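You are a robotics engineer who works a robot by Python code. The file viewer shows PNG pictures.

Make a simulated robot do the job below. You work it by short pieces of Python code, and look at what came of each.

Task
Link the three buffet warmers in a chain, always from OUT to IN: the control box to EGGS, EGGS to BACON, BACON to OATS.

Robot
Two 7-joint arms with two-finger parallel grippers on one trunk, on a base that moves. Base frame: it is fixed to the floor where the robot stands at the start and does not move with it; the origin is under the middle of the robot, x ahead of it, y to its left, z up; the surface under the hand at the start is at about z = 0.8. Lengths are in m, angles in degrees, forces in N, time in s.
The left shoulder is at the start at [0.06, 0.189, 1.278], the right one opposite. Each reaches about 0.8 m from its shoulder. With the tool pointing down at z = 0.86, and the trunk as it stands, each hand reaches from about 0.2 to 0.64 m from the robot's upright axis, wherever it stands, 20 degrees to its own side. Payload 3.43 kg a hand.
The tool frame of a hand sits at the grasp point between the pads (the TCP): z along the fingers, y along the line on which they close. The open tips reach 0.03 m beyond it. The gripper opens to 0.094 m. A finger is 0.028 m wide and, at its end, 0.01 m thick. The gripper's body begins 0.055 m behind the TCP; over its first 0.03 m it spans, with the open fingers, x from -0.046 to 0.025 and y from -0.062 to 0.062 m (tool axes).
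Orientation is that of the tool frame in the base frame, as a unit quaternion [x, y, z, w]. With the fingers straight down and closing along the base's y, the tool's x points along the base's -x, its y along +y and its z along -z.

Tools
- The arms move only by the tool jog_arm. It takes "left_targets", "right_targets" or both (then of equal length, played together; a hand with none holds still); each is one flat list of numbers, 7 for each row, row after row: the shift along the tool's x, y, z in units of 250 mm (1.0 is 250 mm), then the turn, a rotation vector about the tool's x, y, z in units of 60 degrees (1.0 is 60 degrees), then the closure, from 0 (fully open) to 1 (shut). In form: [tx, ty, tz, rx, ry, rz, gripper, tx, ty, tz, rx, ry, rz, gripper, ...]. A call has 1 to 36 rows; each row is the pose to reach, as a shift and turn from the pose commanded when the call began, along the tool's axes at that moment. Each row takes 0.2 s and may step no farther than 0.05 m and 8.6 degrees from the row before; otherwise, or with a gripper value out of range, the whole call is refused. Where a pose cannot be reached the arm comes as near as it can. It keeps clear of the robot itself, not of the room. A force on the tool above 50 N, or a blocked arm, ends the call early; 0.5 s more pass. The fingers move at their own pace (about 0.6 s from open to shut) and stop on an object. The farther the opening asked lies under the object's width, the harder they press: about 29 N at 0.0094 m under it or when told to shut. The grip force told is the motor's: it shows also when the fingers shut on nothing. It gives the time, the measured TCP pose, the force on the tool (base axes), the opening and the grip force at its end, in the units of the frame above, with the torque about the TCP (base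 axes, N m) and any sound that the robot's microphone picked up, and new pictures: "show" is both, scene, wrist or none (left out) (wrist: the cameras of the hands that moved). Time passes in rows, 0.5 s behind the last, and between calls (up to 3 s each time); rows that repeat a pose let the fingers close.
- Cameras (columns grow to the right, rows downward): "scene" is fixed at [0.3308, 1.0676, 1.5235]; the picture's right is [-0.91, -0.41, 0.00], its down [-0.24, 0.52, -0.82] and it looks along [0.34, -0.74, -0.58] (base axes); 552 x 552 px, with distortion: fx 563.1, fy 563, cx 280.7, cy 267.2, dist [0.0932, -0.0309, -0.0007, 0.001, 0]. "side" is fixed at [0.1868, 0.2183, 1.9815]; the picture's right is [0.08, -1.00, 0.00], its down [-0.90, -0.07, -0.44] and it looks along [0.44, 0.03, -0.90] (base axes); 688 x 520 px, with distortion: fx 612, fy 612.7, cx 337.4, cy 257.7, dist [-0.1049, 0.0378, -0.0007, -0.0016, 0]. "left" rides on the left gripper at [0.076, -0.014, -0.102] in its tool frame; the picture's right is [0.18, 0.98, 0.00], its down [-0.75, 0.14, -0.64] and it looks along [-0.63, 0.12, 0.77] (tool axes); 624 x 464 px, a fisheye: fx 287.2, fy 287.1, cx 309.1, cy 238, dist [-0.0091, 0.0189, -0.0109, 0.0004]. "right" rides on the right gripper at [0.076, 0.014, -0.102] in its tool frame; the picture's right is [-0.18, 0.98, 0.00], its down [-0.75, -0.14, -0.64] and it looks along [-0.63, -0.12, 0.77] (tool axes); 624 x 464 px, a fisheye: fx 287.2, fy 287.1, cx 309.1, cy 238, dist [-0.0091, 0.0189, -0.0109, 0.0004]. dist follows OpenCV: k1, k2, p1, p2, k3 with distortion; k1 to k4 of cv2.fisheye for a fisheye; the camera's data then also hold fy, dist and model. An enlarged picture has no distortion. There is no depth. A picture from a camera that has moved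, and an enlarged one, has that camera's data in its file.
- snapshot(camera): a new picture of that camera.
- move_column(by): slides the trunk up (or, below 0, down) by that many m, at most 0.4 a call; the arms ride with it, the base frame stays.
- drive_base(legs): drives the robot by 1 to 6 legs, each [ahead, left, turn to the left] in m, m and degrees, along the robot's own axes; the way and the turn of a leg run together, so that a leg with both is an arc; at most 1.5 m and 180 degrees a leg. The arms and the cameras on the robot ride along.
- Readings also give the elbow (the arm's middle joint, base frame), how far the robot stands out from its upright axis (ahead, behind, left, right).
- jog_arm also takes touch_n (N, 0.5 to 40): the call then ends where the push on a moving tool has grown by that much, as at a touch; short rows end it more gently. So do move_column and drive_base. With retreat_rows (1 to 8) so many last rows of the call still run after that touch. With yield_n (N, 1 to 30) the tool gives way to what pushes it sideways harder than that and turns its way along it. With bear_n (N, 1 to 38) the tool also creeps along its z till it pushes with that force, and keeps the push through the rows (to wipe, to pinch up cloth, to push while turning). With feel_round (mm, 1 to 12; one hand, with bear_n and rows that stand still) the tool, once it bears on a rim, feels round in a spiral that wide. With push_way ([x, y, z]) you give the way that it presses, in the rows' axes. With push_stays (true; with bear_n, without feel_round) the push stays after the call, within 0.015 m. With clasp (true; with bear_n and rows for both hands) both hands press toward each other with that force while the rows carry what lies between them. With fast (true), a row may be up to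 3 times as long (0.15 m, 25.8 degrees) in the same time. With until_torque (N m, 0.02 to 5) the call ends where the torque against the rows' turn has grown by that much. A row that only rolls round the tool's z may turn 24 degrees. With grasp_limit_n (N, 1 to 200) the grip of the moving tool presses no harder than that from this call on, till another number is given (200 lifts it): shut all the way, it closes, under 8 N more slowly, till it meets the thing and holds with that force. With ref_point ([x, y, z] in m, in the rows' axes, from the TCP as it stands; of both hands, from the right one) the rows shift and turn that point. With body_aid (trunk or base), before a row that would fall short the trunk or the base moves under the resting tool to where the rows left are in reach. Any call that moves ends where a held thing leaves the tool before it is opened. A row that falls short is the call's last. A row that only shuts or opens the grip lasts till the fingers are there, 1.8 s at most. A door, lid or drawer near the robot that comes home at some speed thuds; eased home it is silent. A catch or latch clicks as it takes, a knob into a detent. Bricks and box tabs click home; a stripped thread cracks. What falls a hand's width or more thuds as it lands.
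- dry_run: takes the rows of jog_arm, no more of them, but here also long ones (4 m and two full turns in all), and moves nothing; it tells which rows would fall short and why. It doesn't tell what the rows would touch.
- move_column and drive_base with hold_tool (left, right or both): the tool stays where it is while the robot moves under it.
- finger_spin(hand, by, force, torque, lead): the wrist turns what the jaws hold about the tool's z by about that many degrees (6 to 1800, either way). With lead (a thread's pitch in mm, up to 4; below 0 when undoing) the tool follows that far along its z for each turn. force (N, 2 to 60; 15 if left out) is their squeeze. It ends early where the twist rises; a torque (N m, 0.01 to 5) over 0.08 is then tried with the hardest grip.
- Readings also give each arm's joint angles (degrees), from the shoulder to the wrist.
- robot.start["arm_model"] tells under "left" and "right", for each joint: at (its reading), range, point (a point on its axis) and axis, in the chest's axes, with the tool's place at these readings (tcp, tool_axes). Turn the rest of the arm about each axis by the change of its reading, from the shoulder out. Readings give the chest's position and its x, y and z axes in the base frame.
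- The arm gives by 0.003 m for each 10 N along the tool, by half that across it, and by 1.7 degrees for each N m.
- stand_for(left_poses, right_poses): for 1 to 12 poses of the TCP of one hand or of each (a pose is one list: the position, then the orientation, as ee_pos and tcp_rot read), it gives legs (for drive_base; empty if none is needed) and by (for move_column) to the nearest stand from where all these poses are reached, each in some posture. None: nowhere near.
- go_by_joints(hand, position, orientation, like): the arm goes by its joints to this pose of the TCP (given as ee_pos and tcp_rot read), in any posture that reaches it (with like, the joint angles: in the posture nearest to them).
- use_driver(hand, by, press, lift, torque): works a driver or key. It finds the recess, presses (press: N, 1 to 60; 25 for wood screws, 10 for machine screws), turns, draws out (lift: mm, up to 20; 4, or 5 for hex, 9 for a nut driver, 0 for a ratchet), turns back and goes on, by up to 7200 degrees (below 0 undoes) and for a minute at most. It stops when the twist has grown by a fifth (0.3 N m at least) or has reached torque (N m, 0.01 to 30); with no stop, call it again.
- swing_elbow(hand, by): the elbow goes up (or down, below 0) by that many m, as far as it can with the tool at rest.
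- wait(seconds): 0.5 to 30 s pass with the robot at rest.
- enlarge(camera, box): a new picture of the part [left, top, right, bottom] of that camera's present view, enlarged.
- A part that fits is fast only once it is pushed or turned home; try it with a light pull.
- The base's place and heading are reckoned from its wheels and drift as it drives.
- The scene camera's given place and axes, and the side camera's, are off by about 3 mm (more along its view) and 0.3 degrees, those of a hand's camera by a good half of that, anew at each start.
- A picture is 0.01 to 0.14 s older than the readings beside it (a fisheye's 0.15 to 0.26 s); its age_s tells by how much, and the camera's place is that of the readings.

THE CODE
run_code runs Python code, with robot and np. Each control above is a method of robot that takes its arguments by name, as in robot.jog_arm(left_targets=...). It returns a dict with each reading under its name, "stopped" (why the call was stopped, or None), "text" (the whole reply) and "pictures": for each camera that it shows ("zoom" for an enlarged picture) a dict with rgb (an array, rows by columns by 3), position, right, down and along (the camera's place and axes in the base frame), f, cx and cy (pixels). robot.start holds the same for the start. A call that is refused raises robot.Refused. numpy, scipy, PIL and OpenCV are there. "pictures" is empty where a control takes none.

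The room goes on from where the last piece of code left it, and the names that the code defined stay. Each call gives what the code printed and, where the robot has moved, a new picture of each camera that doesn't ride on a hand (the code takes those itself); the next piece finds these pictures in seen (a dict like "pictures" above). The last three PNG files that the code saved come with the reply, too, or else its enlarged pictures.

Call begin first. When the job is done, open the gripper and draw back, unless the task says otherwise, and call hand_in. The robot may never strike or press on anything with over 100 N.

Request:
begin()

```text
The code runs in /workdir/runs/start0.
t: 0.0
left_ee_pos: [0.2158, 0.5101, 1.0695]
left_tcp_rot: [0.0, 1.0, 0.0, -0.001]
left_wrist_force: [-1.1, 0.7, -0.4]
left_moment: [-0.01, 0.01, 0.02]
left_width: 0.094
left_grip_force: 0.0
left_joint angles: [64.2, 25.2, 22.4, 106.5, 0.0, 25.8, -64.2]
left_elbow: [0.1528, 0.3768, 1.5015]
right_ee_pos: [0.3935, -0.3202, 1.1653]
right_tcp_rot: [0.001, 1.0, 0.0, -0.001]
right_wrist_force: [0.3, 0.5, 0.4]
right_moment: [-0.04, 0.0, 0.0]
right_width: 0.094
right_grip_force: 0.0
right_joint angles: [21.7, 19.0, 8.3, 112.2, 0.0, 40.5, -21.7]
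right_elbow: [0.2024, -0.2446, 1.5543]
trunk travel left (down, up): [-0.85, 0.14]
robot x, y, heading: [-0.0006, 0.0005, 0.1]
stands out: [0.445, 0.23, 0.573, 0.382]
chest position: [0.0004, 0.0006, 1.2773]
chest axes: [[1.0, 0.0, -0.0009], [0.0, 1.0, -0.0006], [0.0009, 0.0006, 1.0]]
at 0 s; pictures: scene, side
```

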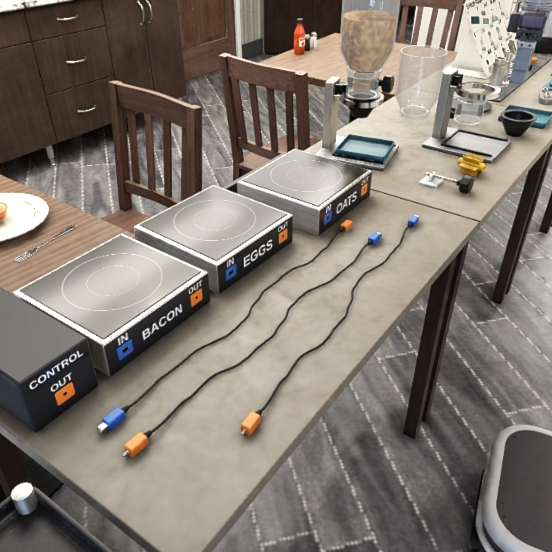

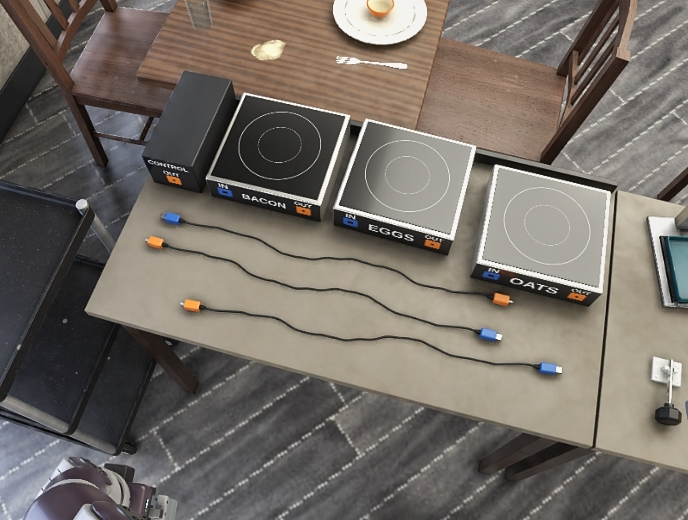

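```python
print(robot.start.keys())
print(robot.start['arm_model'])
for k,v in robot.start['pictures'].items():
    print(k,{a:b for a,b in v.items() if a!='rgb'})
from PIL import Image
def save(p,name):
    Image.fromarray(p['rgb']).save(name)
r1=robot.enlarge(camera='side',box=[130,130,330,330])
r2=robot.enlarge(camera='side',box=[430,230,630,400])
r3=robot.enlarge(camera='scene',box=[20,300,290,480])
print({a:b for a,b in r1['pictures']['zoom'].items() if a!='rgb'})
```

```text
dict_keys(['stopped', 'text', 't', 'left_ee_pos', 'left_tcp_rot', 'left_wrist_force', 'left_moment', 'left_width', 'left_grip_force', 'left_joint angles', 'left_elbow', 'right_ee_pos', 'right_tcp_rot', 'right_wrist_force', 'right_moment', 'right_width', 'right_grip_force', 'right_joint angles', 'right_elbow', 'trunk travel left (down, up)', 'robot x, y, heading', 'stands out', 'chest position', 'chest axes', 'pictures', 'arm_model'])
{'left': {'at': [64.2, 25.18, 22.45, 106.53, -0.01, 25.84, -64.2], 'range': [[-129.0, 129.0], [-18.0, 155.0], [-26.0, 95.0], [2.0, 147.0], [-164.0, 164.0], [-115.0, 55.0], [-172.0, 172.0]], 'point': [[0.0589, 0.1881, -0.0994], [0.0588, 0.188, 0.0006], [0.0881, 0.2487, 0.1443], [0.1492, 0.3753, 0.2258], [0.1793, 0.4374, 0.1631], [0.2143, 0.5097, -0.0023], [0.2144, 0.5098, -0.0723]], 'axis': [[-0.0009, -0.0006, 1.0], [-0.9003, 0.4352, -0.0006], [-0.9003, 0.4352, -0.0006], [-0.9003, 0.4352, -0.0006], [-0.1905, -0.393, 0.8996], [-0.9003, 0.4353, -0.0005], [-0.0009, -0.0007, 1.0]], 'slides': [False, False, False, False, False, False, False], 'tcp': [0.2145, 0.5099, -0.2073], 'tool_axes': [[-1.0, 0.0001, -0.0009], [0.0001, 1.0, 0.0007], [0.0009, 0.0007, -1.0]]}, 'right': {'at': [21.74, 19.0, 8.25, 112.24, -0.01, 40.51, -21.74], 'range': [[-129.0, 129.0], [-18.0, 155.0],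 [-26.0, 95.0], [2.0, 147.0], [-164.0, 164.0], [-115.0, 55.0], [-172.0, 172.0]], 'point': [[0.0589, -0.1896, -0.0997], [0.0588, -0.1896, 0.0003], [0.1067, -0.2089, 0.1505], [0.2027, -0.2473, 0.2758], [0.2795, -0.2779, 0.2326], [0.3906, -0.322, 0.0928], [0.3907, -0.322, 0.0228]], 'axis': [[0.0009, 0.0006, -1.0], [0.3704, 0.9289, 0.0009], [0.3704, 0.9289, 0.0009], [0.3704, 0.9289, 0.0009], [0.6041, -0.2402, -0.7598], [0.3703, 0.9289, 0.0008], [0.0009, 0.0005, -1.0]], 'slides': [False, False, False, False, False, False, False], 'tcp': [0.3908, -0.3219, -0.1122], 'tool_axes': [[-1.0, 0.0, -0.0009], [0.0, 1.0, 0.0005], [0.0009, 0.0005, -1.0]]}}
scene {'position': array([0.3308, 1.0676, 1.5235]), 'right': array([-0.91  , -0.4146,  0.    ]), 'down': array([-0.2388,  0.5241, -0.8175]), 'along': array([ 0.3389, -0.7439, -0.5759]), 'f': 563.1, 'cx': 280.7, 'cy': 267.2, 'fy': 563.0, 'dist': array([ 0.0932, -0.0309, -0.0007,  0.001 ,  0.    ]), 'model': 'radial', 'age_s': 0.076}
right {'position': array([ 0.3169, -0.3062,  1.2681]), 'right': array([ 0.1839,  0.9829, -0.0015]), 'down': array([ 0.7544, -0.1402,  0.6413]), 'along': array([ 0.6301, -0.119 , -0.7673]), 'f': 287.2, 'cx': 309.1, 'cy': 238.0, 'fy': 287.1, 'dist': array([-0.0091,  0.0189, -0.0109,  0.0004]), 'model': 'fisheye', 'age_s': 0.23}
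left {'position': array([0.1407, 0.4968, 1.1704]), 'right': array([-0.1862,  0.9825, -0.0011]), 'down': array([0.7529, 0.1434, 0.6423]), 'along': array([ 0.6312,  0.1188, -0.7665]), 'f': 287.2, 'cx': 309.1, 'cy': 238.0, 'fy': 287.1, 'dist': array([-0.0091,  0.0189, -0.0109,  0.0004]), 'model': 'fisheye', 'age_s': 0.175}
side {'position': array([0.1868, 0.2183, 1.9815]), 'right': array([ 0.0757, -0.9971,  0.    ]), 'down': array([-0.8961, -0.0681, -0.4385]), 'along': array([ 0.4373,  0.0332, -0.8987]), 'f': 612.0, 'cx': 337.4, 'cy': 257.7, 'fy': 612.7, 'dist': array([-0.1049,  0.0378, -0.0007, -0.0016,  0.    ]), 'model': 'radial', 'age_s': 0.096}
{'position': array([0.1868, 0.2183, 1.9815]), 'right': array([ 0.0757, -0.9971,  0.    ]), 'down': array([-0.8961, -0.0681, -0.4385]), 'along': array([ 0.4373,  0.0332, -0.8987]), 'f': 1559.5, 'cx': 621.4, 'cy': 329.5, 'age_s': 0.096}
at 0 s; pictures: 002_zoom.png, 003_zoom.png, 004_zoom.png
```

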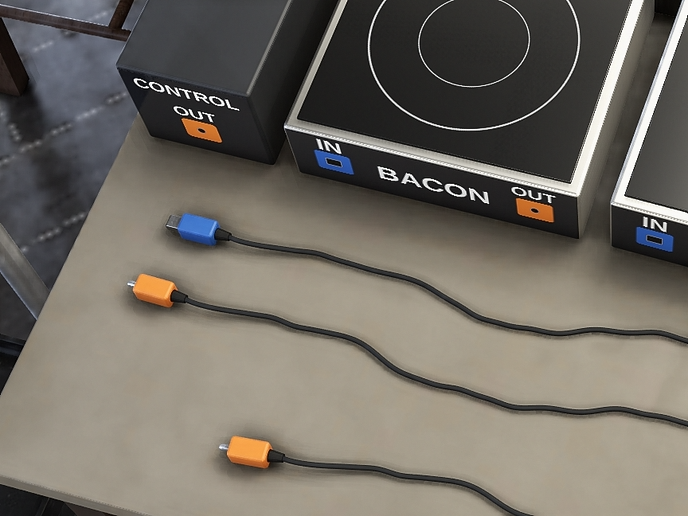

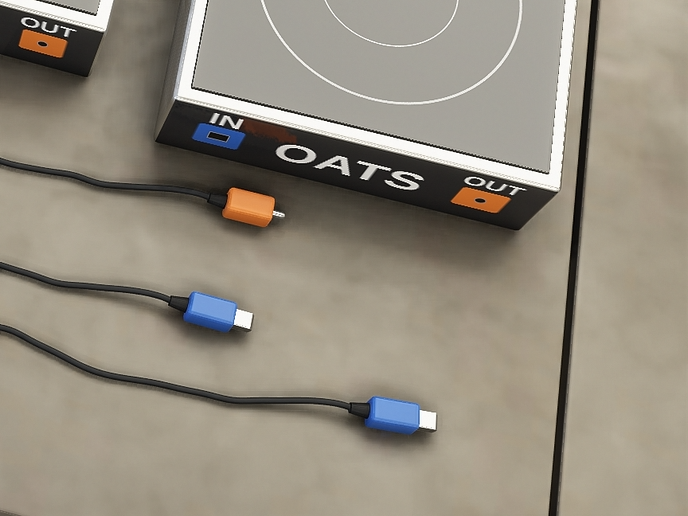

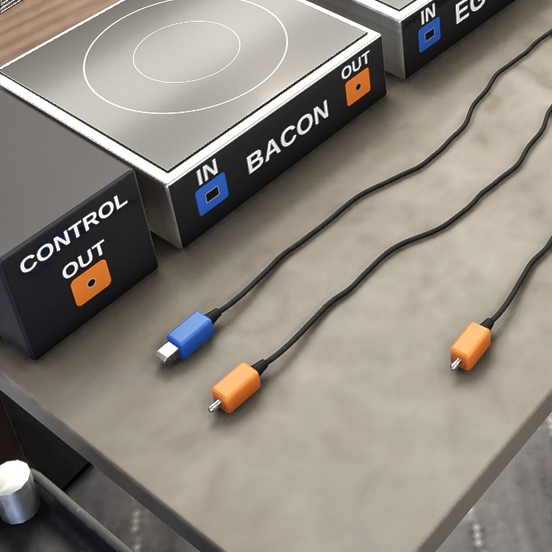

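```python
import cv2
from scipy.spatial.transform import Rotation as Rot
np.set_printoptions(precision=4,suppress=True,linewidth=150)
def ray(c,u,v):
    K=np.array([[c['f'],0,c['cx']],[0,c.get('fy',c['f']),c['cy']],[0,0,1.]])
    pt=np.array([[[u,v]]],float)
    m=c.get('model')
    if m=='fisheye': x,y=cv2.fisheye.undistortPoints(pt,K,np.array(c['dist'],float))[0,0]
    elif m=='radial': x,y=cv2.undistortPoints(pt,K,np.array(c['dist'],float))[0,0]
    else: x,y=(u-c['cx'])/c['f'],(v-c['cy'])/c['f']
    d=x*np.array(c['right'])+y*np.array(c['down'])+np.array(c['along'])
    return np.array(c['position']),d/np.linalg.norm(d)
def proj(c,P):
    P=np.atleast_2d(np.array(P,float))
    R=np.array([c['right'],c['down'],c['along']])
    X=(P-np.array(c['position']))@R.T
    K=np.array([[c['f'],0,c['cx']],[0,c.get('fy',c['f']),c['cy']],[0,0,1.]])
    m=c.get('model')
    if m=='fisheye': o=cv2.fisheye.projectPoints(X[None],np.zeros(3),np.zeros(3),K,np.array(c['dist'],float))[0].reshape(-1,2)
    elif m=='radial': o=cv2.projectPoints(X,np.zeros(3),np.zeros(3),K,np.array(c['dist'],float))[0].reshape(-1,2)
    else: o=X[:,:2]/X[:,2:]*c['f']+[c['cx'],c['cy']]
    return o
def tri(rays):
    A=np.zeros((3,3));b=np.zeros(3)
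    for o,d in rays:
        M=np.eye(3)-np.outer(d,d);A+=M;b+=M@o
    P=np.linalg.solve(A,b)
    return P,[round(float(np.linalg.norm(np.cross(P-o,d))),4) for o,d in rays]
def onz(c,u,v,z):
    o,d=ray(c,u,v);return o+d*(z-o[2])/d[2]
S0=robot.start['pictures']
sc,sd=S0['scene'],S0['side']
pairs={'ctl_out':((65,393),(174,180.5)),'bac_in':((125,350),(225,192.5)),'bac_out':((196,297),(303,211)),'egg_in':((231,272),(350,222)),'egg_out':((283,236),(432.5,244)),'oat_in':((328,216.5),(492.5,276)),'oat_out':((364,190),(577.5,296)),
'A_blue':((114,417),(172,217)),'B_or':((136,443),(155,242)),'C_or':((250,421),(192,305)),'A_or':((347,225),(502,299)),'B_bl':((375,238),(488,334)),'C_bl':((414,220),(547,368)),
'tablecorner':((205,555),(85,311))}
for k,(a,b) in pairs.items():
    print(k,*tri([ray(sc,*a),ray(sd,*b)]))
save(S0['left'],'l.png');save(S0['right'],'r.png')
```

```text
ctl_out [0.9051 0.6385 0.837 ] [0.0019, 0.0019]
bac_in [0.8819 0.5192 0.8357] [0.0026, 0.0026]
bac_out [0.8464 0.3427 0.8382] [0.0026, 0.0026]
egg_in [0.8256 0.2396 0.8383] [0.0037, 0.0037]
egg_out [0.7865 0.0627 0.8368] [0.004, 0.004]
oat_in [ 0.7224 -0.0621  0.8373] [0.0032, 0.0032]
oat_out [ 0.6897 -0.239   0.8333] [0.0052, 0.0052]
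A_blue [0.8221 0.6319 0.8143] [0.0041, 0.0041]
B_or [0.7598 0.6578 0.8132] [0.0029, 0.0029]
C_or [0.6218 0.5513 0.813 ] [0.0028, 0.0028]
A_or [ 0.682  -0.0867  0.8109] [0.0047, 0.0047]
B_bl [ 0.6021 -0.0547  0.8124] [0.0053, 0.0053]
C_bl [ 0.5383 -0.1706  0.8146] [0.0052, 0.0052]
tablecorner [0.5794 0.7648 0.8277] [0.0084, 0.0084]
at 0 s; pictures: l.png, r.png
```

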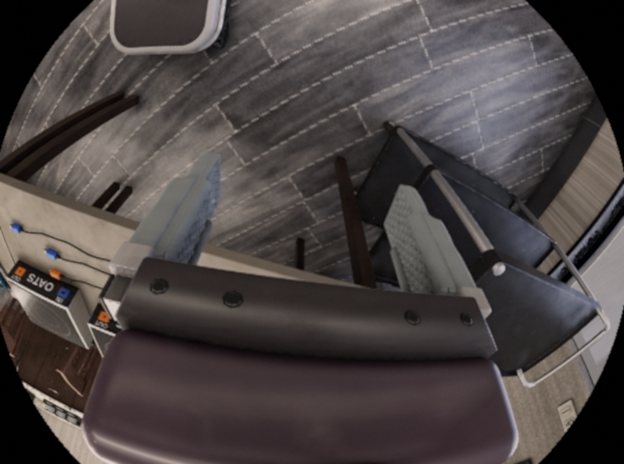

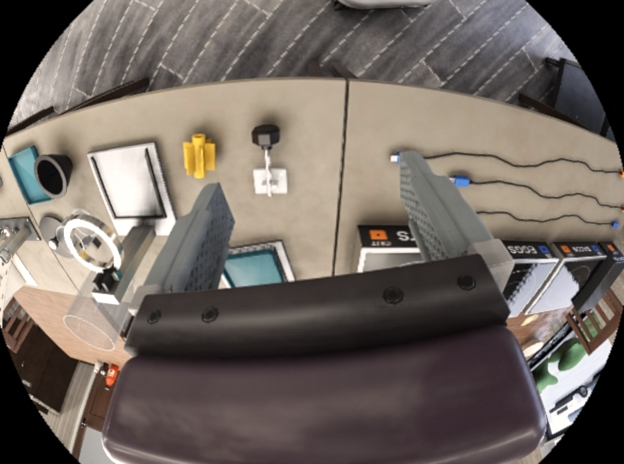

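```python
for uv in [(85,311),(592,447),(300,370)]:
    print(uv,onz(sd,*uv,0.803))
for uv in [(214,543),(478,222),(350,385)]:
    print(uv,onz(sc,*uv,0.803))
print('ctl top',tri([ray(sc,86,338),ray(sd,189,166)]),tri([ray(sc,19,385),ray(sd,142,155)]))
print('bac top',tri([ray(sc,103,344),ray(sd,207,178)]),tri([ray(sc,208,272),ray(sd,321,203)]))
print('base',onz(sc,478,520,0.3),onz(sc,500,435,0.3),onz(sc,550,428,0.3))
r1=robot.enlarge(camera='scene',box=[75,385,175,485])
r2=robot.enlarge(camera='scene',box=[90,310,170,390])
r3=robot.enlarge(camera='side',box=[460,260,580,385])
```

```text
(85, 311) [0.5968 0.7778 0.803 ]
(592, 447) [ 0.3963 -0.2539  0.803 ]
(300, 370) [0.509  0.3167 0.803 ]
(214, 543) [0.5763 0.7374 0.803 ]
(478, 222) [ 0.3913 -0.2418  0.803 ]
(350, 385) [0.5025 0.4056 0.803 ]
ctl top (array([0.8924, 0.5846, 0.9149]), [0.0033, 0.0033]) (array([0.9202, 0.6955, 0.9058]), [0.0031, 0.0031])
bac top (array([0.892 , 0.5537, 0.8752]), [0.0022, 0.0022]) (array([0.843 , 0.3023, 0.8756]), [0.0059, 0.0059])
base [0.231  0.2083 0.3   ] [ 0.2136 -0.0568  0.3   ] [ 0.0997 -0.1365  0.3   ]
at 0 s; pictures: 005_zoom.png, 006_zoom.png, 007_zoom.png
```

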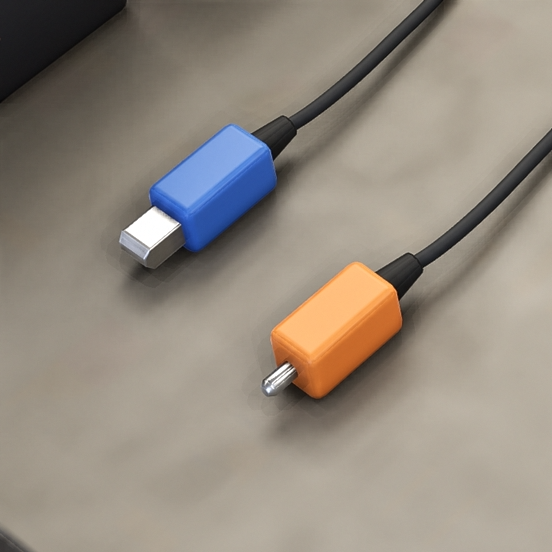

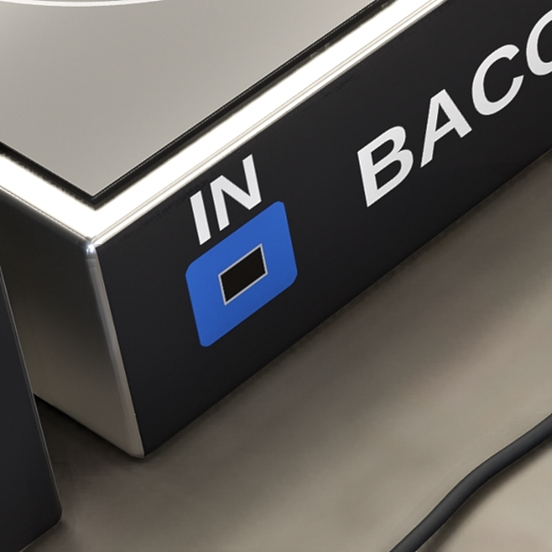

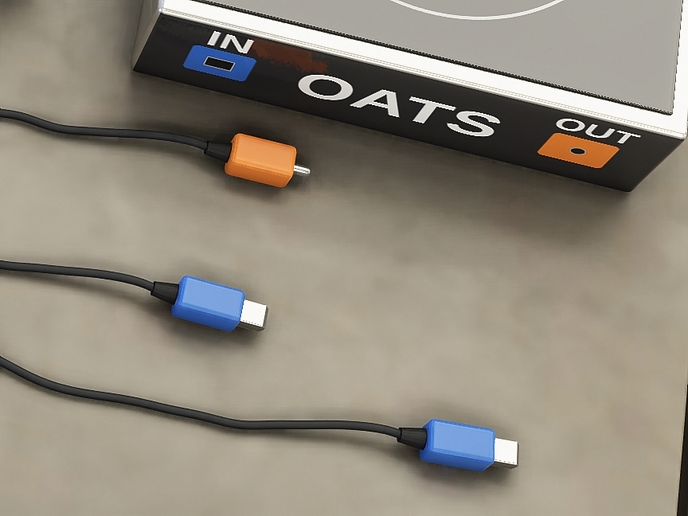

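```python
th=np.radians(-11.0)
N=np.array([np.cos(th),np.sin(th),0]);L=np.array([-np.sin(th),np.cos(th),0]);Z=np.array([0,0,1.])
def nl(p): return np.array([p@N,p@L,p[2]])
def W(n,l,z): return n*N+l*L+z*Z
for nm,uv,z in [('cartwheel',(130,447),0.03),('leg',(190,390),0),('legR',(485,470),0),('legR2',(510,478),0)]:
    print(nm,nl(onz(sd,*uv,z)))
print('post',nl(tri([ray(sc,22,490),ray(sd,82,205)])[0]))
for k,(a,b) in pairs.items():
    print(k,nl(tri([ray(sc,*a),ray(sd,*b)])[0]))
last=robot.start
def pose(h,r=None):
    r=r or last
    return np.array(r[h+'_ee_pos']),Rot.from_quat(r[h+'_tcp_rot'])
def Rtool(yaw,tilt=0):
    # yaw: heading (deg, base frame) of tool -x ; tilt>0: fingers lean forward (tips toward heading)
    R0=Rot.from_matrix(np.array([[-1,0,0],[0,1,0],[0,0,-1.]]))
    return Rot.from_euler('z',yaw,degrees=True)*Rot.from_euler('y',-tilt,degrees=True)*R0
print(Rtool(0,20).as_matrix())
print(last['text'])
```

```text
cartwheel [0.2508 0.9542 0.03  ]
leg [0.4794 0.845  0.    ]
legR [ 0.4834 -0.1366  0.    ]
legR2 [ 0.479  -0.2175 -0.    ]
post [0.6357 0.9486 0.8792]
ctl_out [0.7666 0.7995 0.837 ]
bac_in [0.7666 0.6779 0.8357]
bac_out [0.7654 0.4979 0.8382]
egg_in [0.7647 0.3928 0.8383]
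egg_out [0.7601 0.2116 0.8368]
oat_in [0.7209 0.0769 0.8373]
oat_out [ 0.7226 -0.1031  0.8333]
A_blue [0.6864 0.7772 0.8143]
B_or [0.6203 0.7907 0.8132]
C_or [0.5052 0.6598 0.813 ]
A_or [0.686  0.045  0.8109]
B_bl [0.6015 0.0612 0.8124]
C_bl [ 0.561  -0.0648  0.8146]
tablecorner [0.4228 0.8613 0.8277]
[[-0.9397  0.      0.342 ]
 [ 0.      1.      0.    ]
 [-0.342   0.     -0.9397]]
t: 0.0
left_ee_pos: [0.2158, 0.5101, 1.0695]
left_tcp_rot: [0.0, 1.0, 0.0, -0.001]
left_wrist_force: [-1.1, 0.7, -0.4]
left_moment: [-0.01, 0.01, 0.02]
left_width: 0.094
left_grip_force: 0.0
left_joint angles: [64.2, 25.2, 22.4, 106.5, 0.0, 25.8, -64.2]
left_elbow: [0.1528, 0.3768, 1.5015]
right_ee_pos: [0.3935, -0.3202, 1.1653]
right_tcp_rot: [0.001, 1.0, 0.0, -0.001]
right_wrist_force: [0.3, 0.5, 0.4]
right_moment: [-0.04, 0.0, 0.0]
right_width: 0.094
right_grip_force: 0.0
right_joint angles: [21.7, 19.0, 8.3, 112.2, 0.0, 40.5, -21.7]
right_elbow: [0.2024, -0.2446, 1.5543]
trunk travel left (down, up): [-0.85, 0.14]
robot x, y, heading: [-0.0006, 0.0005, 0.1]
stands out: [0.445, 0.23, 0.573, 0.382]
chest position: [0.0004, 0.0006, 1.2773]
chest axes: [[1.0, 0.0, -0.0009], [0.0, 1.0, -0.0006], [0.0009, 0.0006, 1.0]]
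at 0 s; pictures: none, as the robot has not moved
```

```python
grip={'left':0.0,'right':0.0}
cmd={h:pose(h) for h in ('left','right')}
def brief(r,h):
    p,R=pose(h,r)
    x=-R.as_matrix()[:,0]; z=R.as_matrix()[:,2]
    print(h,'nlz',nl(p),'yaw %.1f'%(np.degrees(np.arctan2(x[1],x[0]))+11),'z',nl(z).round(3),'F',nl(np.array(r[h+'_wrist_force'])).round(1),'M',nl(np.array(r[h+'_moment'])).round(2),'w',r[h+'_width'],'g',r[h+'_grip_force'],'stopped',r['stopped'])
def rows_to(h,wps,step=0.03,astep=7.0,base=None):
    p0,R0=base or cmd[h]
    rows=[];pp,Rp=p0,R0
    for (p,R,g) in wps:
        d=np.linalg.norm(p-pp);rv=(Rp.inv()*R).as_rotvec();a=np.degrees(np.linalg.norm(rv))
        n=max(1,int(np.ceil(d/step-1e-6)),int(np.ceil(a/astep-1e-6)))
        for i in range(1,n+1):
            pi=pp+(p-pp)*i/n;Ri=Rp*Rot.from_rotvec(rv*i/n)
            rows.append(list(R0.inv().apply(pi-p0)/0.25)+list(np.degrees((R0.inv()*Ri).as_rotvec())/60)+[g])
        pp,Rp=p,R
    return rows
def flat(rows): return [float(x) for r in rows for x in r]
def sync(h):
    cmd[h]=pose(h)
def move(h,p=None,R=None,g=None,step=0.03,astep=7.0,hold=0,show='none',quiet=False,via=[],**kw):
    global last
    p=cmd[h][0] if p is None else np.array(p,float);R=cmd[h][1] if R is None else R
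    g=grip[h] if g is None else g
    rows=rows_to(h,[(a,b,g) for a,b in via]+[(p,R,g)],step,astep)
    rows+= [rows[-1]]*hold
    assert len(rows)<=36,len(rows)
    r=robot.jog_arm(**{h+'_targets':flat(rows)},show=show,**kw)
    last=r;grip[h]=g
    pm,Rm=pose(h)
    if r['stopped'] or np.linalg.norm(pm-p)>0.006 or any(k in kw for k in('bear_n','yield_n')): cmd[h]=(pm,Rm)
    else: cmd[h]=(p,R)
    if not quiet: brief(r,h)
    extra=[l for l in r['text'].split('\n') if not any(l.startswith(s) for s in('t:','left_','right_','trunk tr','robot x','stands out','chest'))]
    if extra: print('  >',' | '.join(extra))
    return r
def dry(h,wps):
    rows=rows_to(h,[(a,b,grip[h]) for a,b in wps],0.1,30)
    r=robot.dry_run(**{h+'_targets':flat(rows)})
    print(r['text'])
move('left',[0.30,0.33,1.15])
move('right',[0.32,-0.30,1.15])
tgt=W(0.22,0.45,0)
print(tgt)
last=robot.drive_base(legs=[[0,0,-11.0],[0,0.45,0],[0.15,0,0]])
print(last['text'])
```

```text
left nlz [0.2319 0.381  1.1493] yaw 11.0 z [-0.002 -0.    -1.   ] F [-0.3 -0.3  1.1] M [-0.01  0.03  0.03] w 0.094 g 0.1 stopped None
  > left joints allow a turn about the tool's z of: [140.0, -200.0]
right nlz [ 0.3689 -0.2348  1.1498] yaw 11.0 z [ 0.004 -0.001 -1.   ] F [0.1 0.4 1.1] M [-0.02  0.01  0.04] w 0.094 g 0.1 stopped None
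  > right joints allow a turn about the tool's z of: [190.0, -150.0]
[0.3018 0.3998 0.    ]
t: 8.7
left_ee_pos: [0.585, 0.6809, 1.1486]
left_tcp_rot: [0.087, 0.996, -0.001, -0.002]
left_wrist_force: [0.5, -1.1, 0.8]
left_moment: [0.03, 0.01, -0.03]
left_width: 0.094
left_grip_force: 0.0
left_joint angles: [30.5, 3.5, 20.7, 124.2, 0.0, 31.7, -30.5]
left_elbow: [0.421, 0.6205, 1.5664]
right_ee_pos: [0.4935, 0.0558, 1.1482]
right_tcp_rot: [0.089, 0.996, 0.0, -0.002]
right_wrist_force: [0.3, 0.3, 0.5]
right_moment: [-0.01, -0.02, -0.01]
right_width: 0.094
right_grip_force: 0.0
right_joint angles: [23.5, 8.4, 13.3, 127.6, -0.1, 30.8, -23.4]
right_elbow: [0.3515, 0.1499, 1.5704]
trunk travel left (down, up): [-0.85, 0.14]
robot x, y, heading: [0.2304, 0.4092, -10.2]
stands out: [0.374, 0.265, 0.392, 0.363]
chest position: [0.2332, 0.4091, 1.2776]
chest axes: [[0.9845, -0.1756, -0.0023], [0.1756, 0.9845, 0.0], [0.0023, -0.0004, 1.0]]
at 9 s; pictures: scene, side
```

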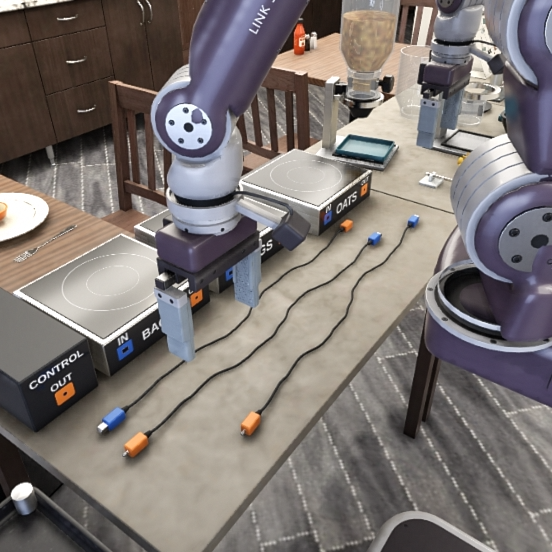

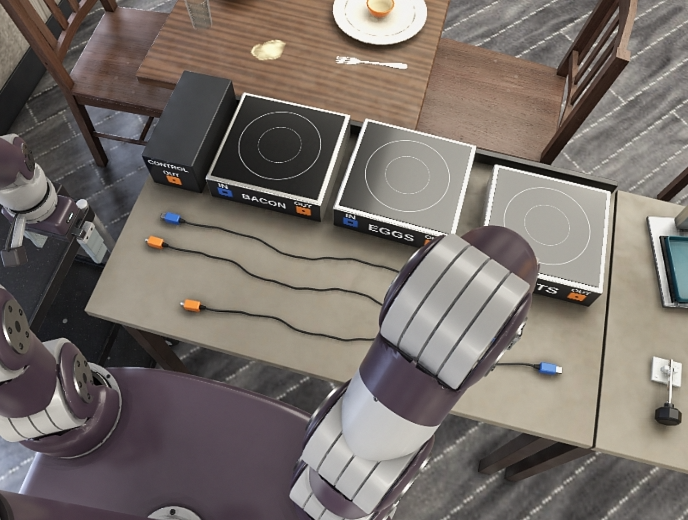

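```python
last=robot.drive_base(legs=[[0.09,0,0]],touch_n=15)
print(last['text'])
sync('left');sync('right')
for h in('left','right'):
    brief(last,h)
    save(robot.snapshot(camera=h)['pictures'][h],h+'.png')
```

```text
t: 11.1
left_ee_pos: [0.6723, 0.6648, 1.1494]
left_tcp_rot: [0.087, 0.996, -0.001, -0.001]
left_wrist_force: [0.9, 0.1, -0.4]
left_moment: [0.05, 0.03, -0.01]
left_width: 0.094
left_grip_force: 0.0
left_joint angles: [30.6, 3.4, 20.7, 124.2, 0.0, 31.7, -30.6]
left_elbow: [0.508, 0.6059, 1.5681]
right_ee_pos: [0.5809, 0.0413, 1.1491]
right_tcp_rot: [0.089, 0.996, 0.0, -0.001]
right_wrist_force: [0.1, -0.4, 0.2]
right_moment: [-0.03, 0.0, 0.03]
right_width: 0.094
right_grip_force: 0.0
right_joint angles: [23.6, 8.3, 13.3, 127.7, -0.1, 30.7, -23.5]
right_elbow: [0.4379, 0.1336, 1.5664]
trunk travel left (down, up): [-0.85, 0.14]
robot x, y, heading: [0.3199, 0.3915, -10.1]
stands out: [0.373, 0.259, 0.392, 0.363]
chest position: [0.3205, 0.3934, 1.2769]
chest axes: [[0.9846, -0.1749, -0.0015], [0.1749, 0.9846, -0.0001], [0.0015, -0.0002, 1.0]]
left nlz [0.5331 0.7809 1.1494] yaw 1.0 z [-0.002 -0.002 -1.   ] F [ 0.9  0.3 -0.4] M [ 0.04  0.04 -0.01] w 0.094 g 0.0 stopped None
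right nlz [0.5623 0.1514 1.1491] yaw 0.8 z [-0.002 -0.    -1.   ] F [ 0.2 -0.4  0.2] M [-0.03 -0.01  0.03] w 0.094 g 0.0 stopped None
at 11 s; pictures: scene, side, left.png, right.png
```

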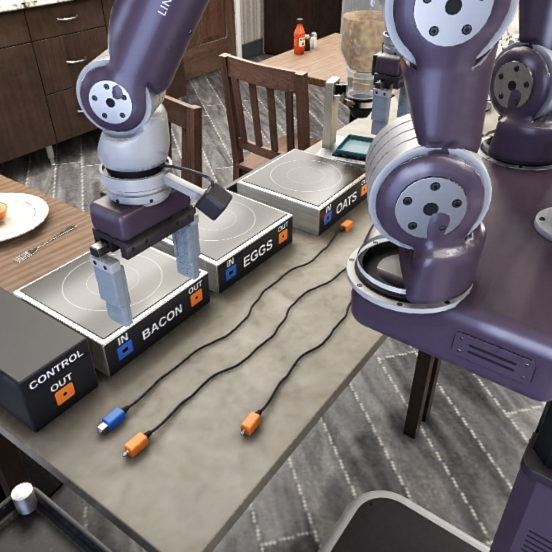

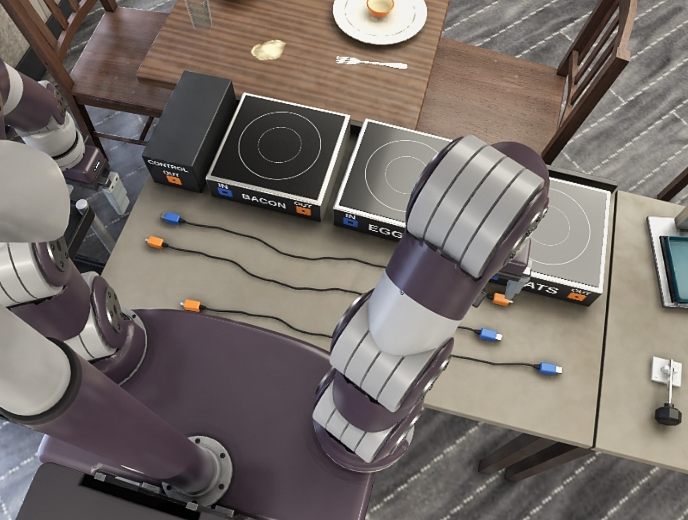

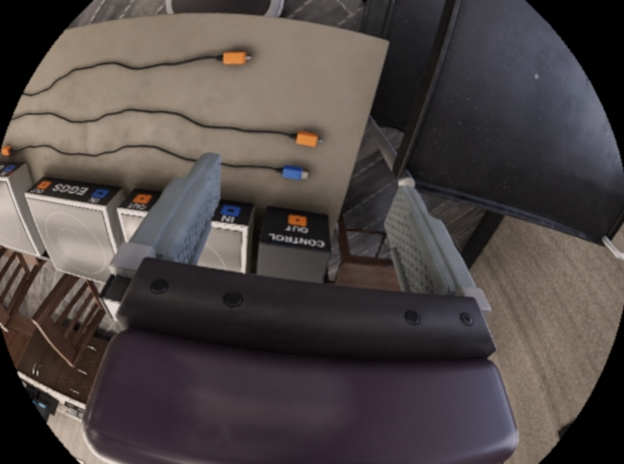

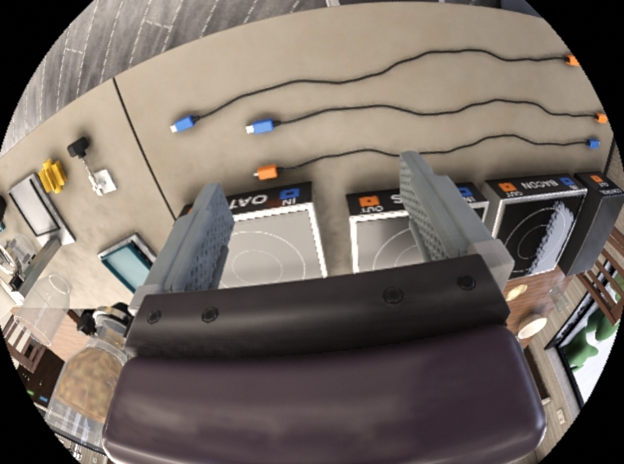

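```python
def RT(yaw=0,tilt=0): return Rtool(yaw-11,tilt)
def snap(h): return robot.snapshot(camera=h)['pictures'][h]
def zoom(h,P,half=30,c=None):
    c=c or snap(h)
    u,v=proj(c,P)[0]
    H,Wd=c['rgb'].shape[:2]
    hv=half*H/Wd
    u=min(max(u,half),Wd-half);v=min(max(v,hv),H-hv)
    return robot.enlarge(camera=h,box=[int(round(u-half)),int(round(v-hv)),int(round(u+half)),int(round(v+hv))])['pictures']['zoom']
move('left',W(0.66,0.78,0.96),RT(0),hold=2)
c1=snap('left');save(c1,'a.png')
z1=zoom('left',W(0.7666,0.7995,0.837),52,c1);save(z1,'b.png')
print({a:b for a,b in z1.items() if a!='rgb'})
z2=zoom('left',W(0.655,0.785,0.813),80,c1);save(z2,'c.png')
```

```text
left nlz [0.659  0.7825 0.9599] yaw -0.0 z [ 0.002  0.    -1.   ] F [ 0.4 -0.4  0.5] M [ 0.02 -0.05 -0.04] w 0.094 g 0.2 stopped None
  > left joints allow a turn about the tool's z of: [150.0, -190.0]
{'position': array([0.7188, 0.6431, 1.0617]), 'right': array([ 0.0066,  1.    , -0.0018]), 'down': array([ 0.7658, -0.0039,  0.6431]), 'along': array([ 0.643 , -0.0056, -0.7658]), 'f': 1691.4, 'cx': 331.1, 'cy': 321.1, 'age_s': 0.168}
at 13 s; pictures: scene, side, a.png, b.png, c.png
```

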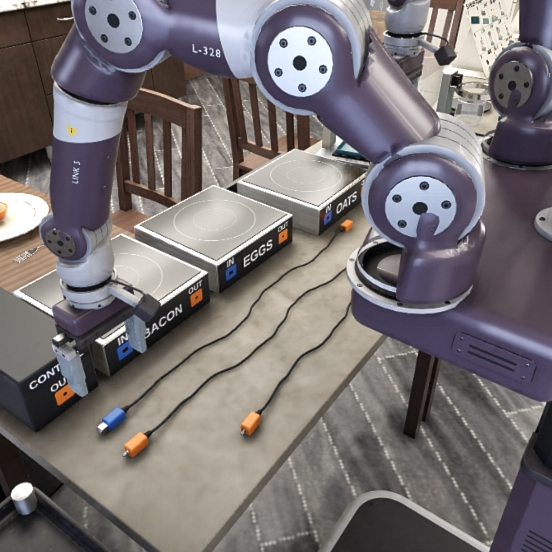

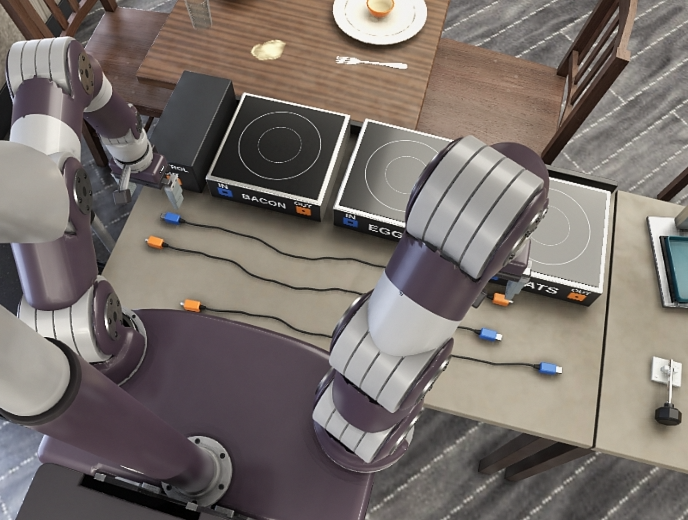

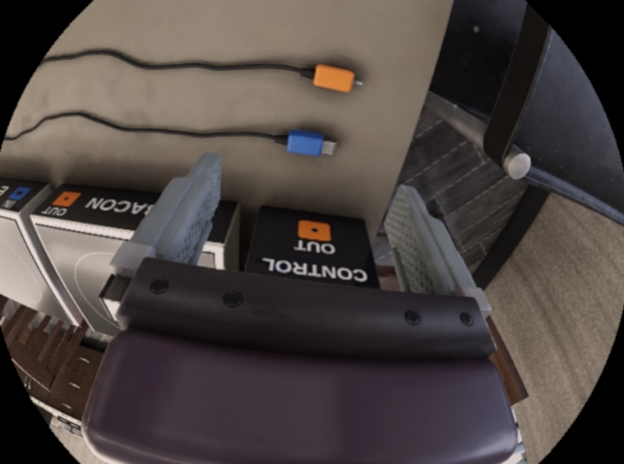

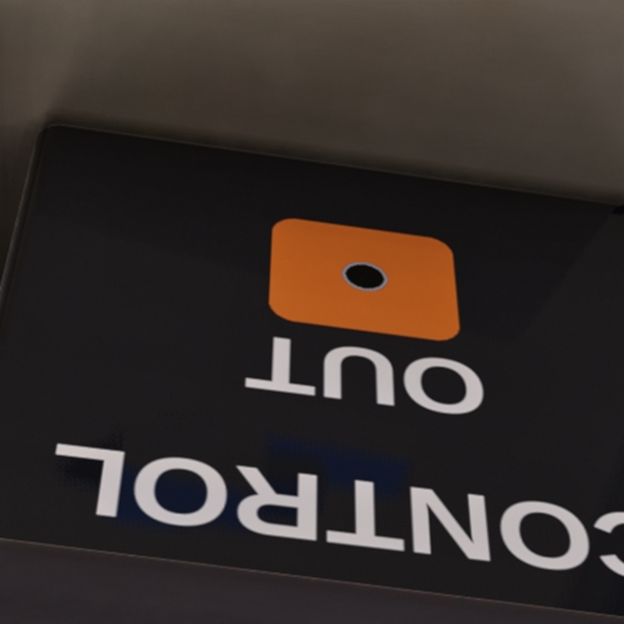

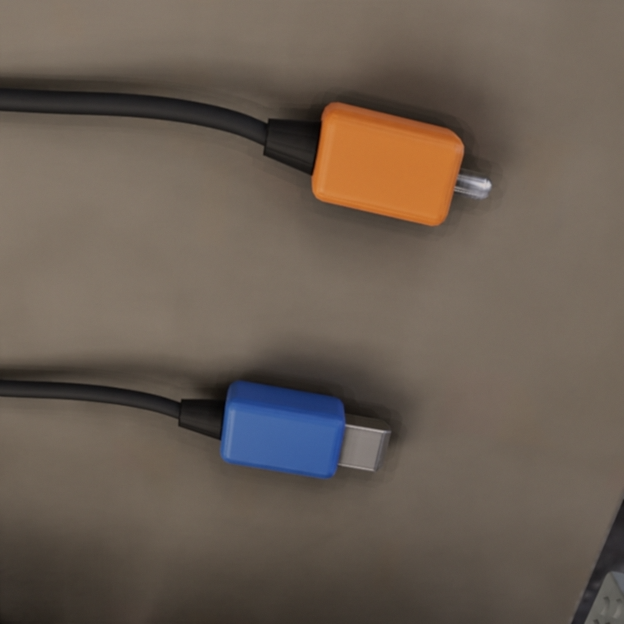

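```python
from scipy import ndimage as ndi
def colmask(rgb,col):
    hsv=cv2.cvtColor(np.ascontiguousarray(rgb),cv2.COLOR_RGB2HSV).astype(int)
    Hh,S,V=hsv[...,0],hsv[...,1],hsv[...,2]
    if col=='o': return (Hh>=5)&(Hh<=22)&(S>140)&(V>85)
    return (Hh>=100)&(Hh<=120)&(S>120)&(V>65)
def find_hole(z,col,P):
    m=ndi.binary_opening(colmask(z['rgb'],col),iterations=1)
    lab,n=ndi.label(m);u0,v0=proj(z,P)[0];best=None
    for i in range(1,n+1):
        mi=lab==i
        if mi.sum()<1500: continue
        f=ndi.binary_fill_holes(mi);hl=f&~mi
        l2,n2=ndi.label(hl)
        if n2==0: continue
        sz=ndi.sum(hl,l2,range(1,n2+1));j=np.argmax(sz)+1
        if sz[j-1]<120: continue
        v,u=ndi.center_of_mass(l2==j);d=np.hypot(u-u0,v-v0)
        if best is None or d<best[0]: best=(d,u,v,f,l2==j)
    return best
SOCK={'ctl_out':W(0.7666,0.7995,0.837),'bac_in':W(0.7666,0.6779,0.8357),'bac_out':W(0.7654,0.4979,0.8382),'egg_in':W(0.7647,0.3928,0.8383),'egg_out':W(0.7601,0.2116,0.8368),'oat_in':W(0.7209,0.0769,0.8373),'oat_out':W(0.7226,-0.1031,0.8333)}
obs={}
def observe(h,names,c=None,tag=''):
    c=c or snap(h)
    for k in names:
        z=zoom(h,SOCK[k],52,c)
        b=find_hole(z,'o' if 'out' in k else 'b',SOCK[k])
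        if b is None: print(k,'not seen');continue
        obs.setdefault((h,k),[]).append(dict(z=z,uv=(b[1],b[2]),plate=b[3],hole=b[4],pose=pose(h)))
        print(k,round(b[1],1),round(b[2],1),b[3].sum(),b[4].sum())
    return c
def solve(h,k):
    P,res=tri([ray(o['z'],*o['uv']) for o in obs[(h,k)]])
    print(h,k,nl(P),res);return P
views=[]
def plugviews(h,Ps,c):
    views.append((h,[zoom(h,P,52,c) for P in Ps]))
Ps=[W(0.6203,0.7907,0.813),W(0.6864,0.7772,0.814)]
c=observe('left',['ctl_out']);plugviews('left',Ps,c)
for p,names in [((0.72,0.79,0.97),['ctl_out']),((0.64,0.80,0.88),['ctl_out']),((0.62,0.72,0.88),['ctl_out','bac_in']),((0.72,0.68,0.96),['bac_in']),((0.66,0.67,0.88),['bac_in'])]:
    move('left',W(*p),RT(0),hold=2)
    c=observe('left',names)
    plugviews('left',Ps,c)
solve('left','ctl_out');solve('left','bac_in')
def montage(ims,name,cols=3,s=416):
    rows=(len(ims)+cols-1)//cols
    M=np.zeros((rows*s,cols*s,3),np.uint8)
    for i,im in enumerate(ims):
        M[i//cols*s:(i//cols+1)*s,i%cols*s:(i%cols+1)*s]=cv2.resize(im,(s,s),interpolation=cv2.INTER_AREA)
    Image.fromarray(M).save(name)
montage([v[1][0]['rgb'] for v in views],'a.png')
montage([o['z']['rgb'] for k in obs for o in obs[k]],'b.png',4,312)
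```

```text
ctl_out 364.3 276.0 18788 1046
left nlz [0.7194 0.7904 0.9717] yaw -0.0 z [ 0.  0. -1.] F [-0.  -0.3  0.5] M [ 0.04  0.02 -0.02] w 0.094 g 0.1 stopped None
  > left joints allow a turn about the tool's z of: [150.0, -190.0]
ctl_out 371.7 281.0 16014 903
left nlz [0.6392 0.8006 0.8815] yaw -0.0 z [ 0.002  0.    -1.   ] F [ 0.3  0.1 -0.5] M [ 0.02  0.02 -0.03] w 0.094 g 0.0 stopped None
  > left joints allow a turn about the tool's z of: [140.0, -190.0]
ctl_out not seen
left nlz [0.6157 0.7209 0.8805] yaw -0.0 z [ 0.002  0.    -1.   ] F [-0.7  0.3 -0.7] M [ 0.02 -0.01 -0.02] w 0.094 g 0.1 stopped None
  > left joints allow a turn about the tool's z of: [320.0, -350.0]
ctl_out not seen
bac_in not seen
left nlz [0.7187 0.6783 0.9597] yaw -0.0 z [ 0.002  0.    -1.   ] F [-0.   0.1 -1.1] M [-0.03 -0.03 -0.02] w 0.094 g 0.1 stopped None
  > left joints allow a turn about the tool's z of: [160.0, -170.0]
bac_in 385.4 302.4 18331 3194
left nlz [0.6598 0.6689 0.8806] yaw -0.0 z [ 0.002  0.    -1.   ] F [-0.2  0.4  0.1] M [-0.01  0.02  0.03] w 0.094 g 0.2 stopped None
  > left joints allow a turn about the tool's z of: [170.0, -170.0]
bac_in not seen
left ctl_out [0.7593 0.8072 0.8347] [0.0003, 0.0003]
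left bac_in [0.1988 0.5825 1.9002] [0.0]
at 21 s; pictures: scene, side, a.png, b.png
```

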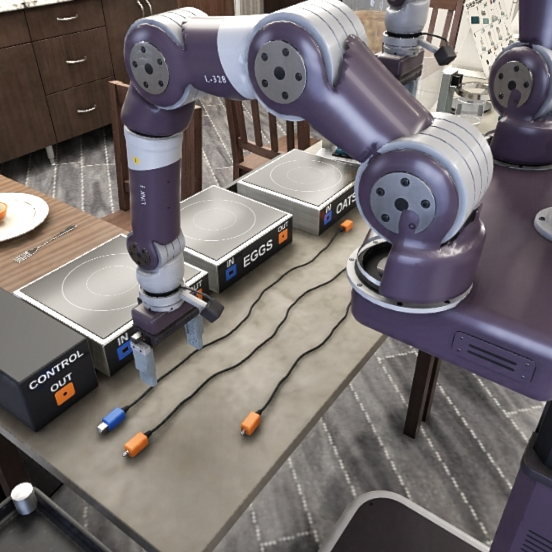

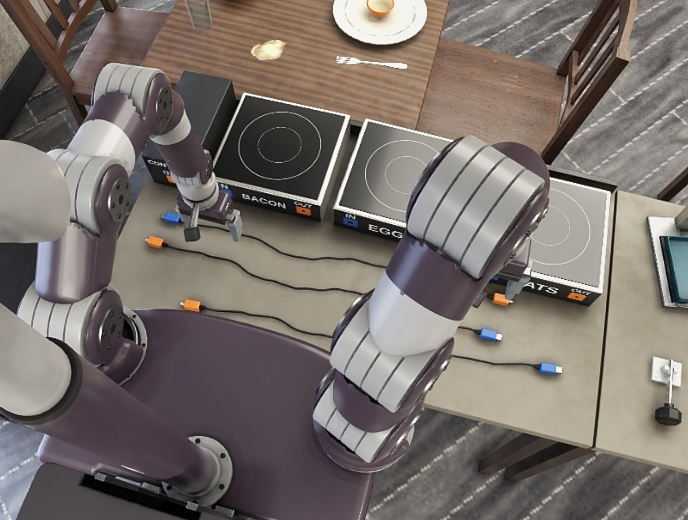

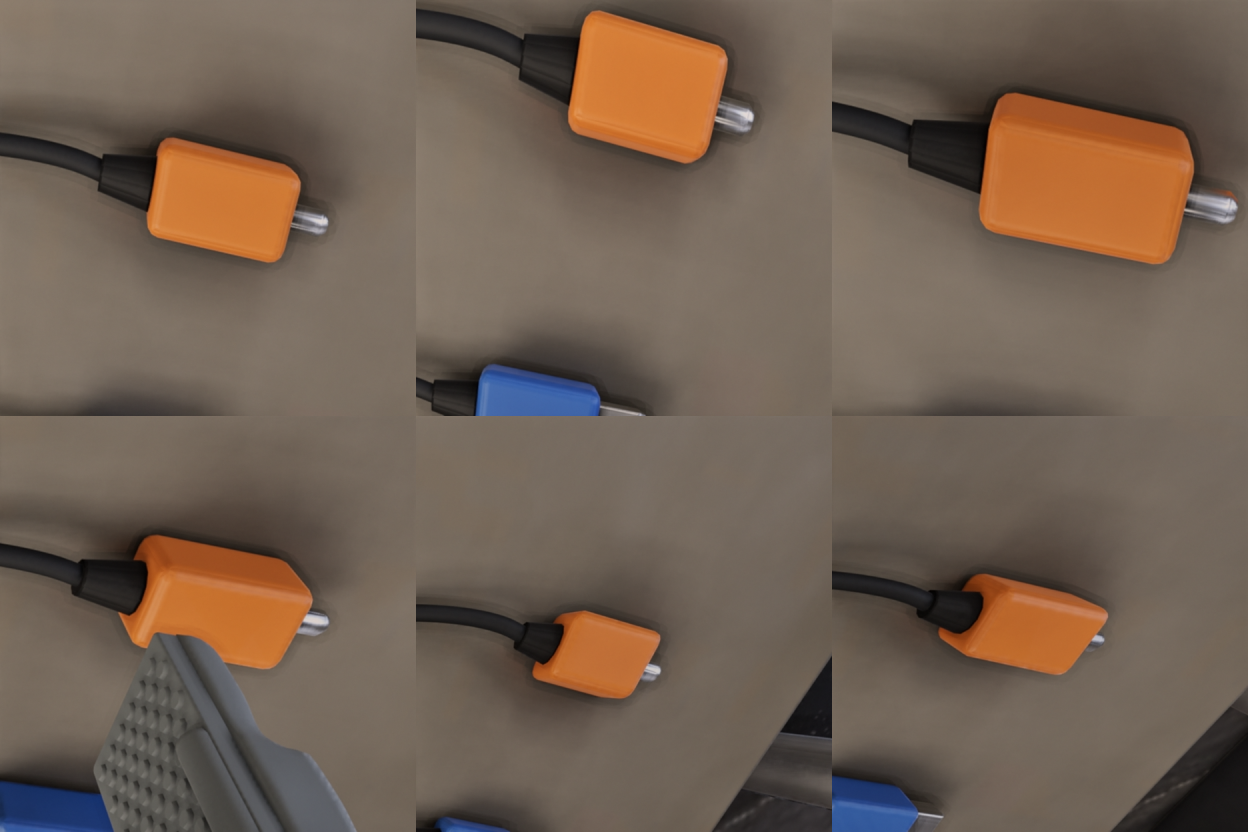

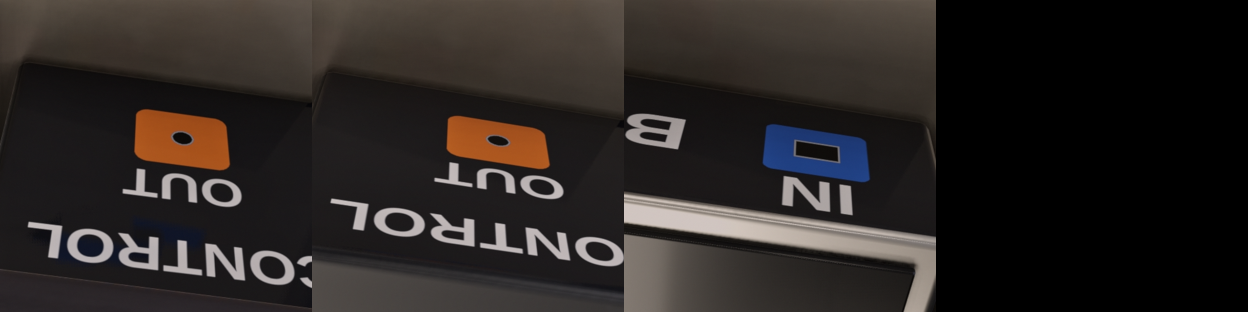

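```python
def lookpose(P,yaw,tilt,d=0.08):
    R=RT(yaw,tilt);M=R.as_matrix()
    # put P on the camera's line of sight, beyond the tips
    return P-(M[:,2]*d+M[:,0]*(-0.04)),R
move('left',W(0.66,0.70,0.95),RT(0),quiet=True)
for k,yaw,tilt,d in [('bac_in',0,35,0.085),('bac_in',30,25,0.09),('bac_in',-30,25,0.09),('ctl_out',-30,25,0.10),('ctl_out',0,35,0.09),('ctl_out',30,25,0.10)]:
    p,R=lookpose(SOCK[k],yaw,tilt,d)
    print(nl(p))
    move('left',p,R,hold=2)
    observe('left',['ctl_out','bac_in'])
solve('left','ctl_out');solve('left','bac_in')
montage([o['z']['rgb'] for k in obs for o in obs[k]],'b.png',4,312)
```

```text
> left joints allow a turn about the tool's z of: [160.0, -180.0]
[0.6851 0.6779 0.8824]
left nlz [0.6845 0.6781 0.8833] yaw 0.1 z [ 0.575  0.004 -0.818] F [0.  0.4 0.3] M [-0.03 -0.01  0.  ] w 0.094 g 0.1 stopped None
  > left joints allow a turn about the tool's z of: [170.0, -170.0]
ctl_out 352.3 303.4 22277 1511
bac_in 387.8 311.3 49785 8634
[0.7023 0.6408 0.9004]
left nlz [0.7014 0.6407 0.8993] yaw 29.6 z [ 0.366  0.21  -0.907] F [-1.   0.3  0.5] M [ 0.01 -0.03  0.03] w 0.094 g 0.0 stopped None
  > left joints allow a turn about the tool's z of: [170.0, -250.0]
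ctl_out not seen
bac_in 392.3 330.2 33592 5765
[0.7023 0.715  0.9004]
left nlz [0.7021 0.7148 0.8996] yaw -30.2 z [ 0.367 -0.21  -0.906] F [-1.5  0.5  0.3] M [0.   0.   0.01] w 0.094 g 0.1 stopped None
  > left joints allow a turn about the tool's z of: [250.0, -170.0]
ctl_out 334.8 283.2 39267 2165
bac_in 348.7 279.6 40825 7037
[0.6986 0.8388 0.9107]
left nlz [0.6991 0.839  0.9101] yaw -30.1 z [ 0.367 -0.21  -0.906] F [-0.5  0.1  0.1] M [ 0.01 -0.01  0.  ] w 0.094 g 0.0 stopped None
  > left joints allow a turn about the tool's z of: [250.0, -140.0]
ctl_out 340.3 277.7 36436 2014
bac_in not seen
[0.6822 0.7995 0.8878]
left nlz [0.6821 0.7981 0.8886] yaw -0.2 z [ 0.573  0.001 -0.82 ] F [ 0.3 -0.5 -0.6] M [-0.03  0.   -0.02] w 0.094 g 0.0 stopped None
  > left joints allow a turn about the tool's z of: [170.0, -170.0]
ctl_out 380.3 293.9 47299 2631
bac_in 391.4 327.3 24798 4698
[0.6986 0.7602 0.9107]
left nlz [0.6983 0.7617 0.9102] yaw 29.7 z [ 0.366  0.211 -0.907] F [-0.3  0.7 -0.2] M [-0.02 -0.02 -0.02] w 0.094 g 0.0 stopped None
  > left joints allow a turn about the tool's z of: [170.0, -170.0]
ctl_out 407.7 320.5 30586 1686
bac_in 436.7 363.9 31764 5467
left ctl_out [0.7579 0.8073 0.8362] [0.0007, 0.0006, 0.0006, 0.0007, 0.0009, 0.0005, 0.0012]
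left bac_in [0.76   0.6866 0.8357] [0.0011, 0.0003, 0.0004, 0.001, 0.0006, 0.0005]
at 34 s; pictures: scene, side, b.png
```

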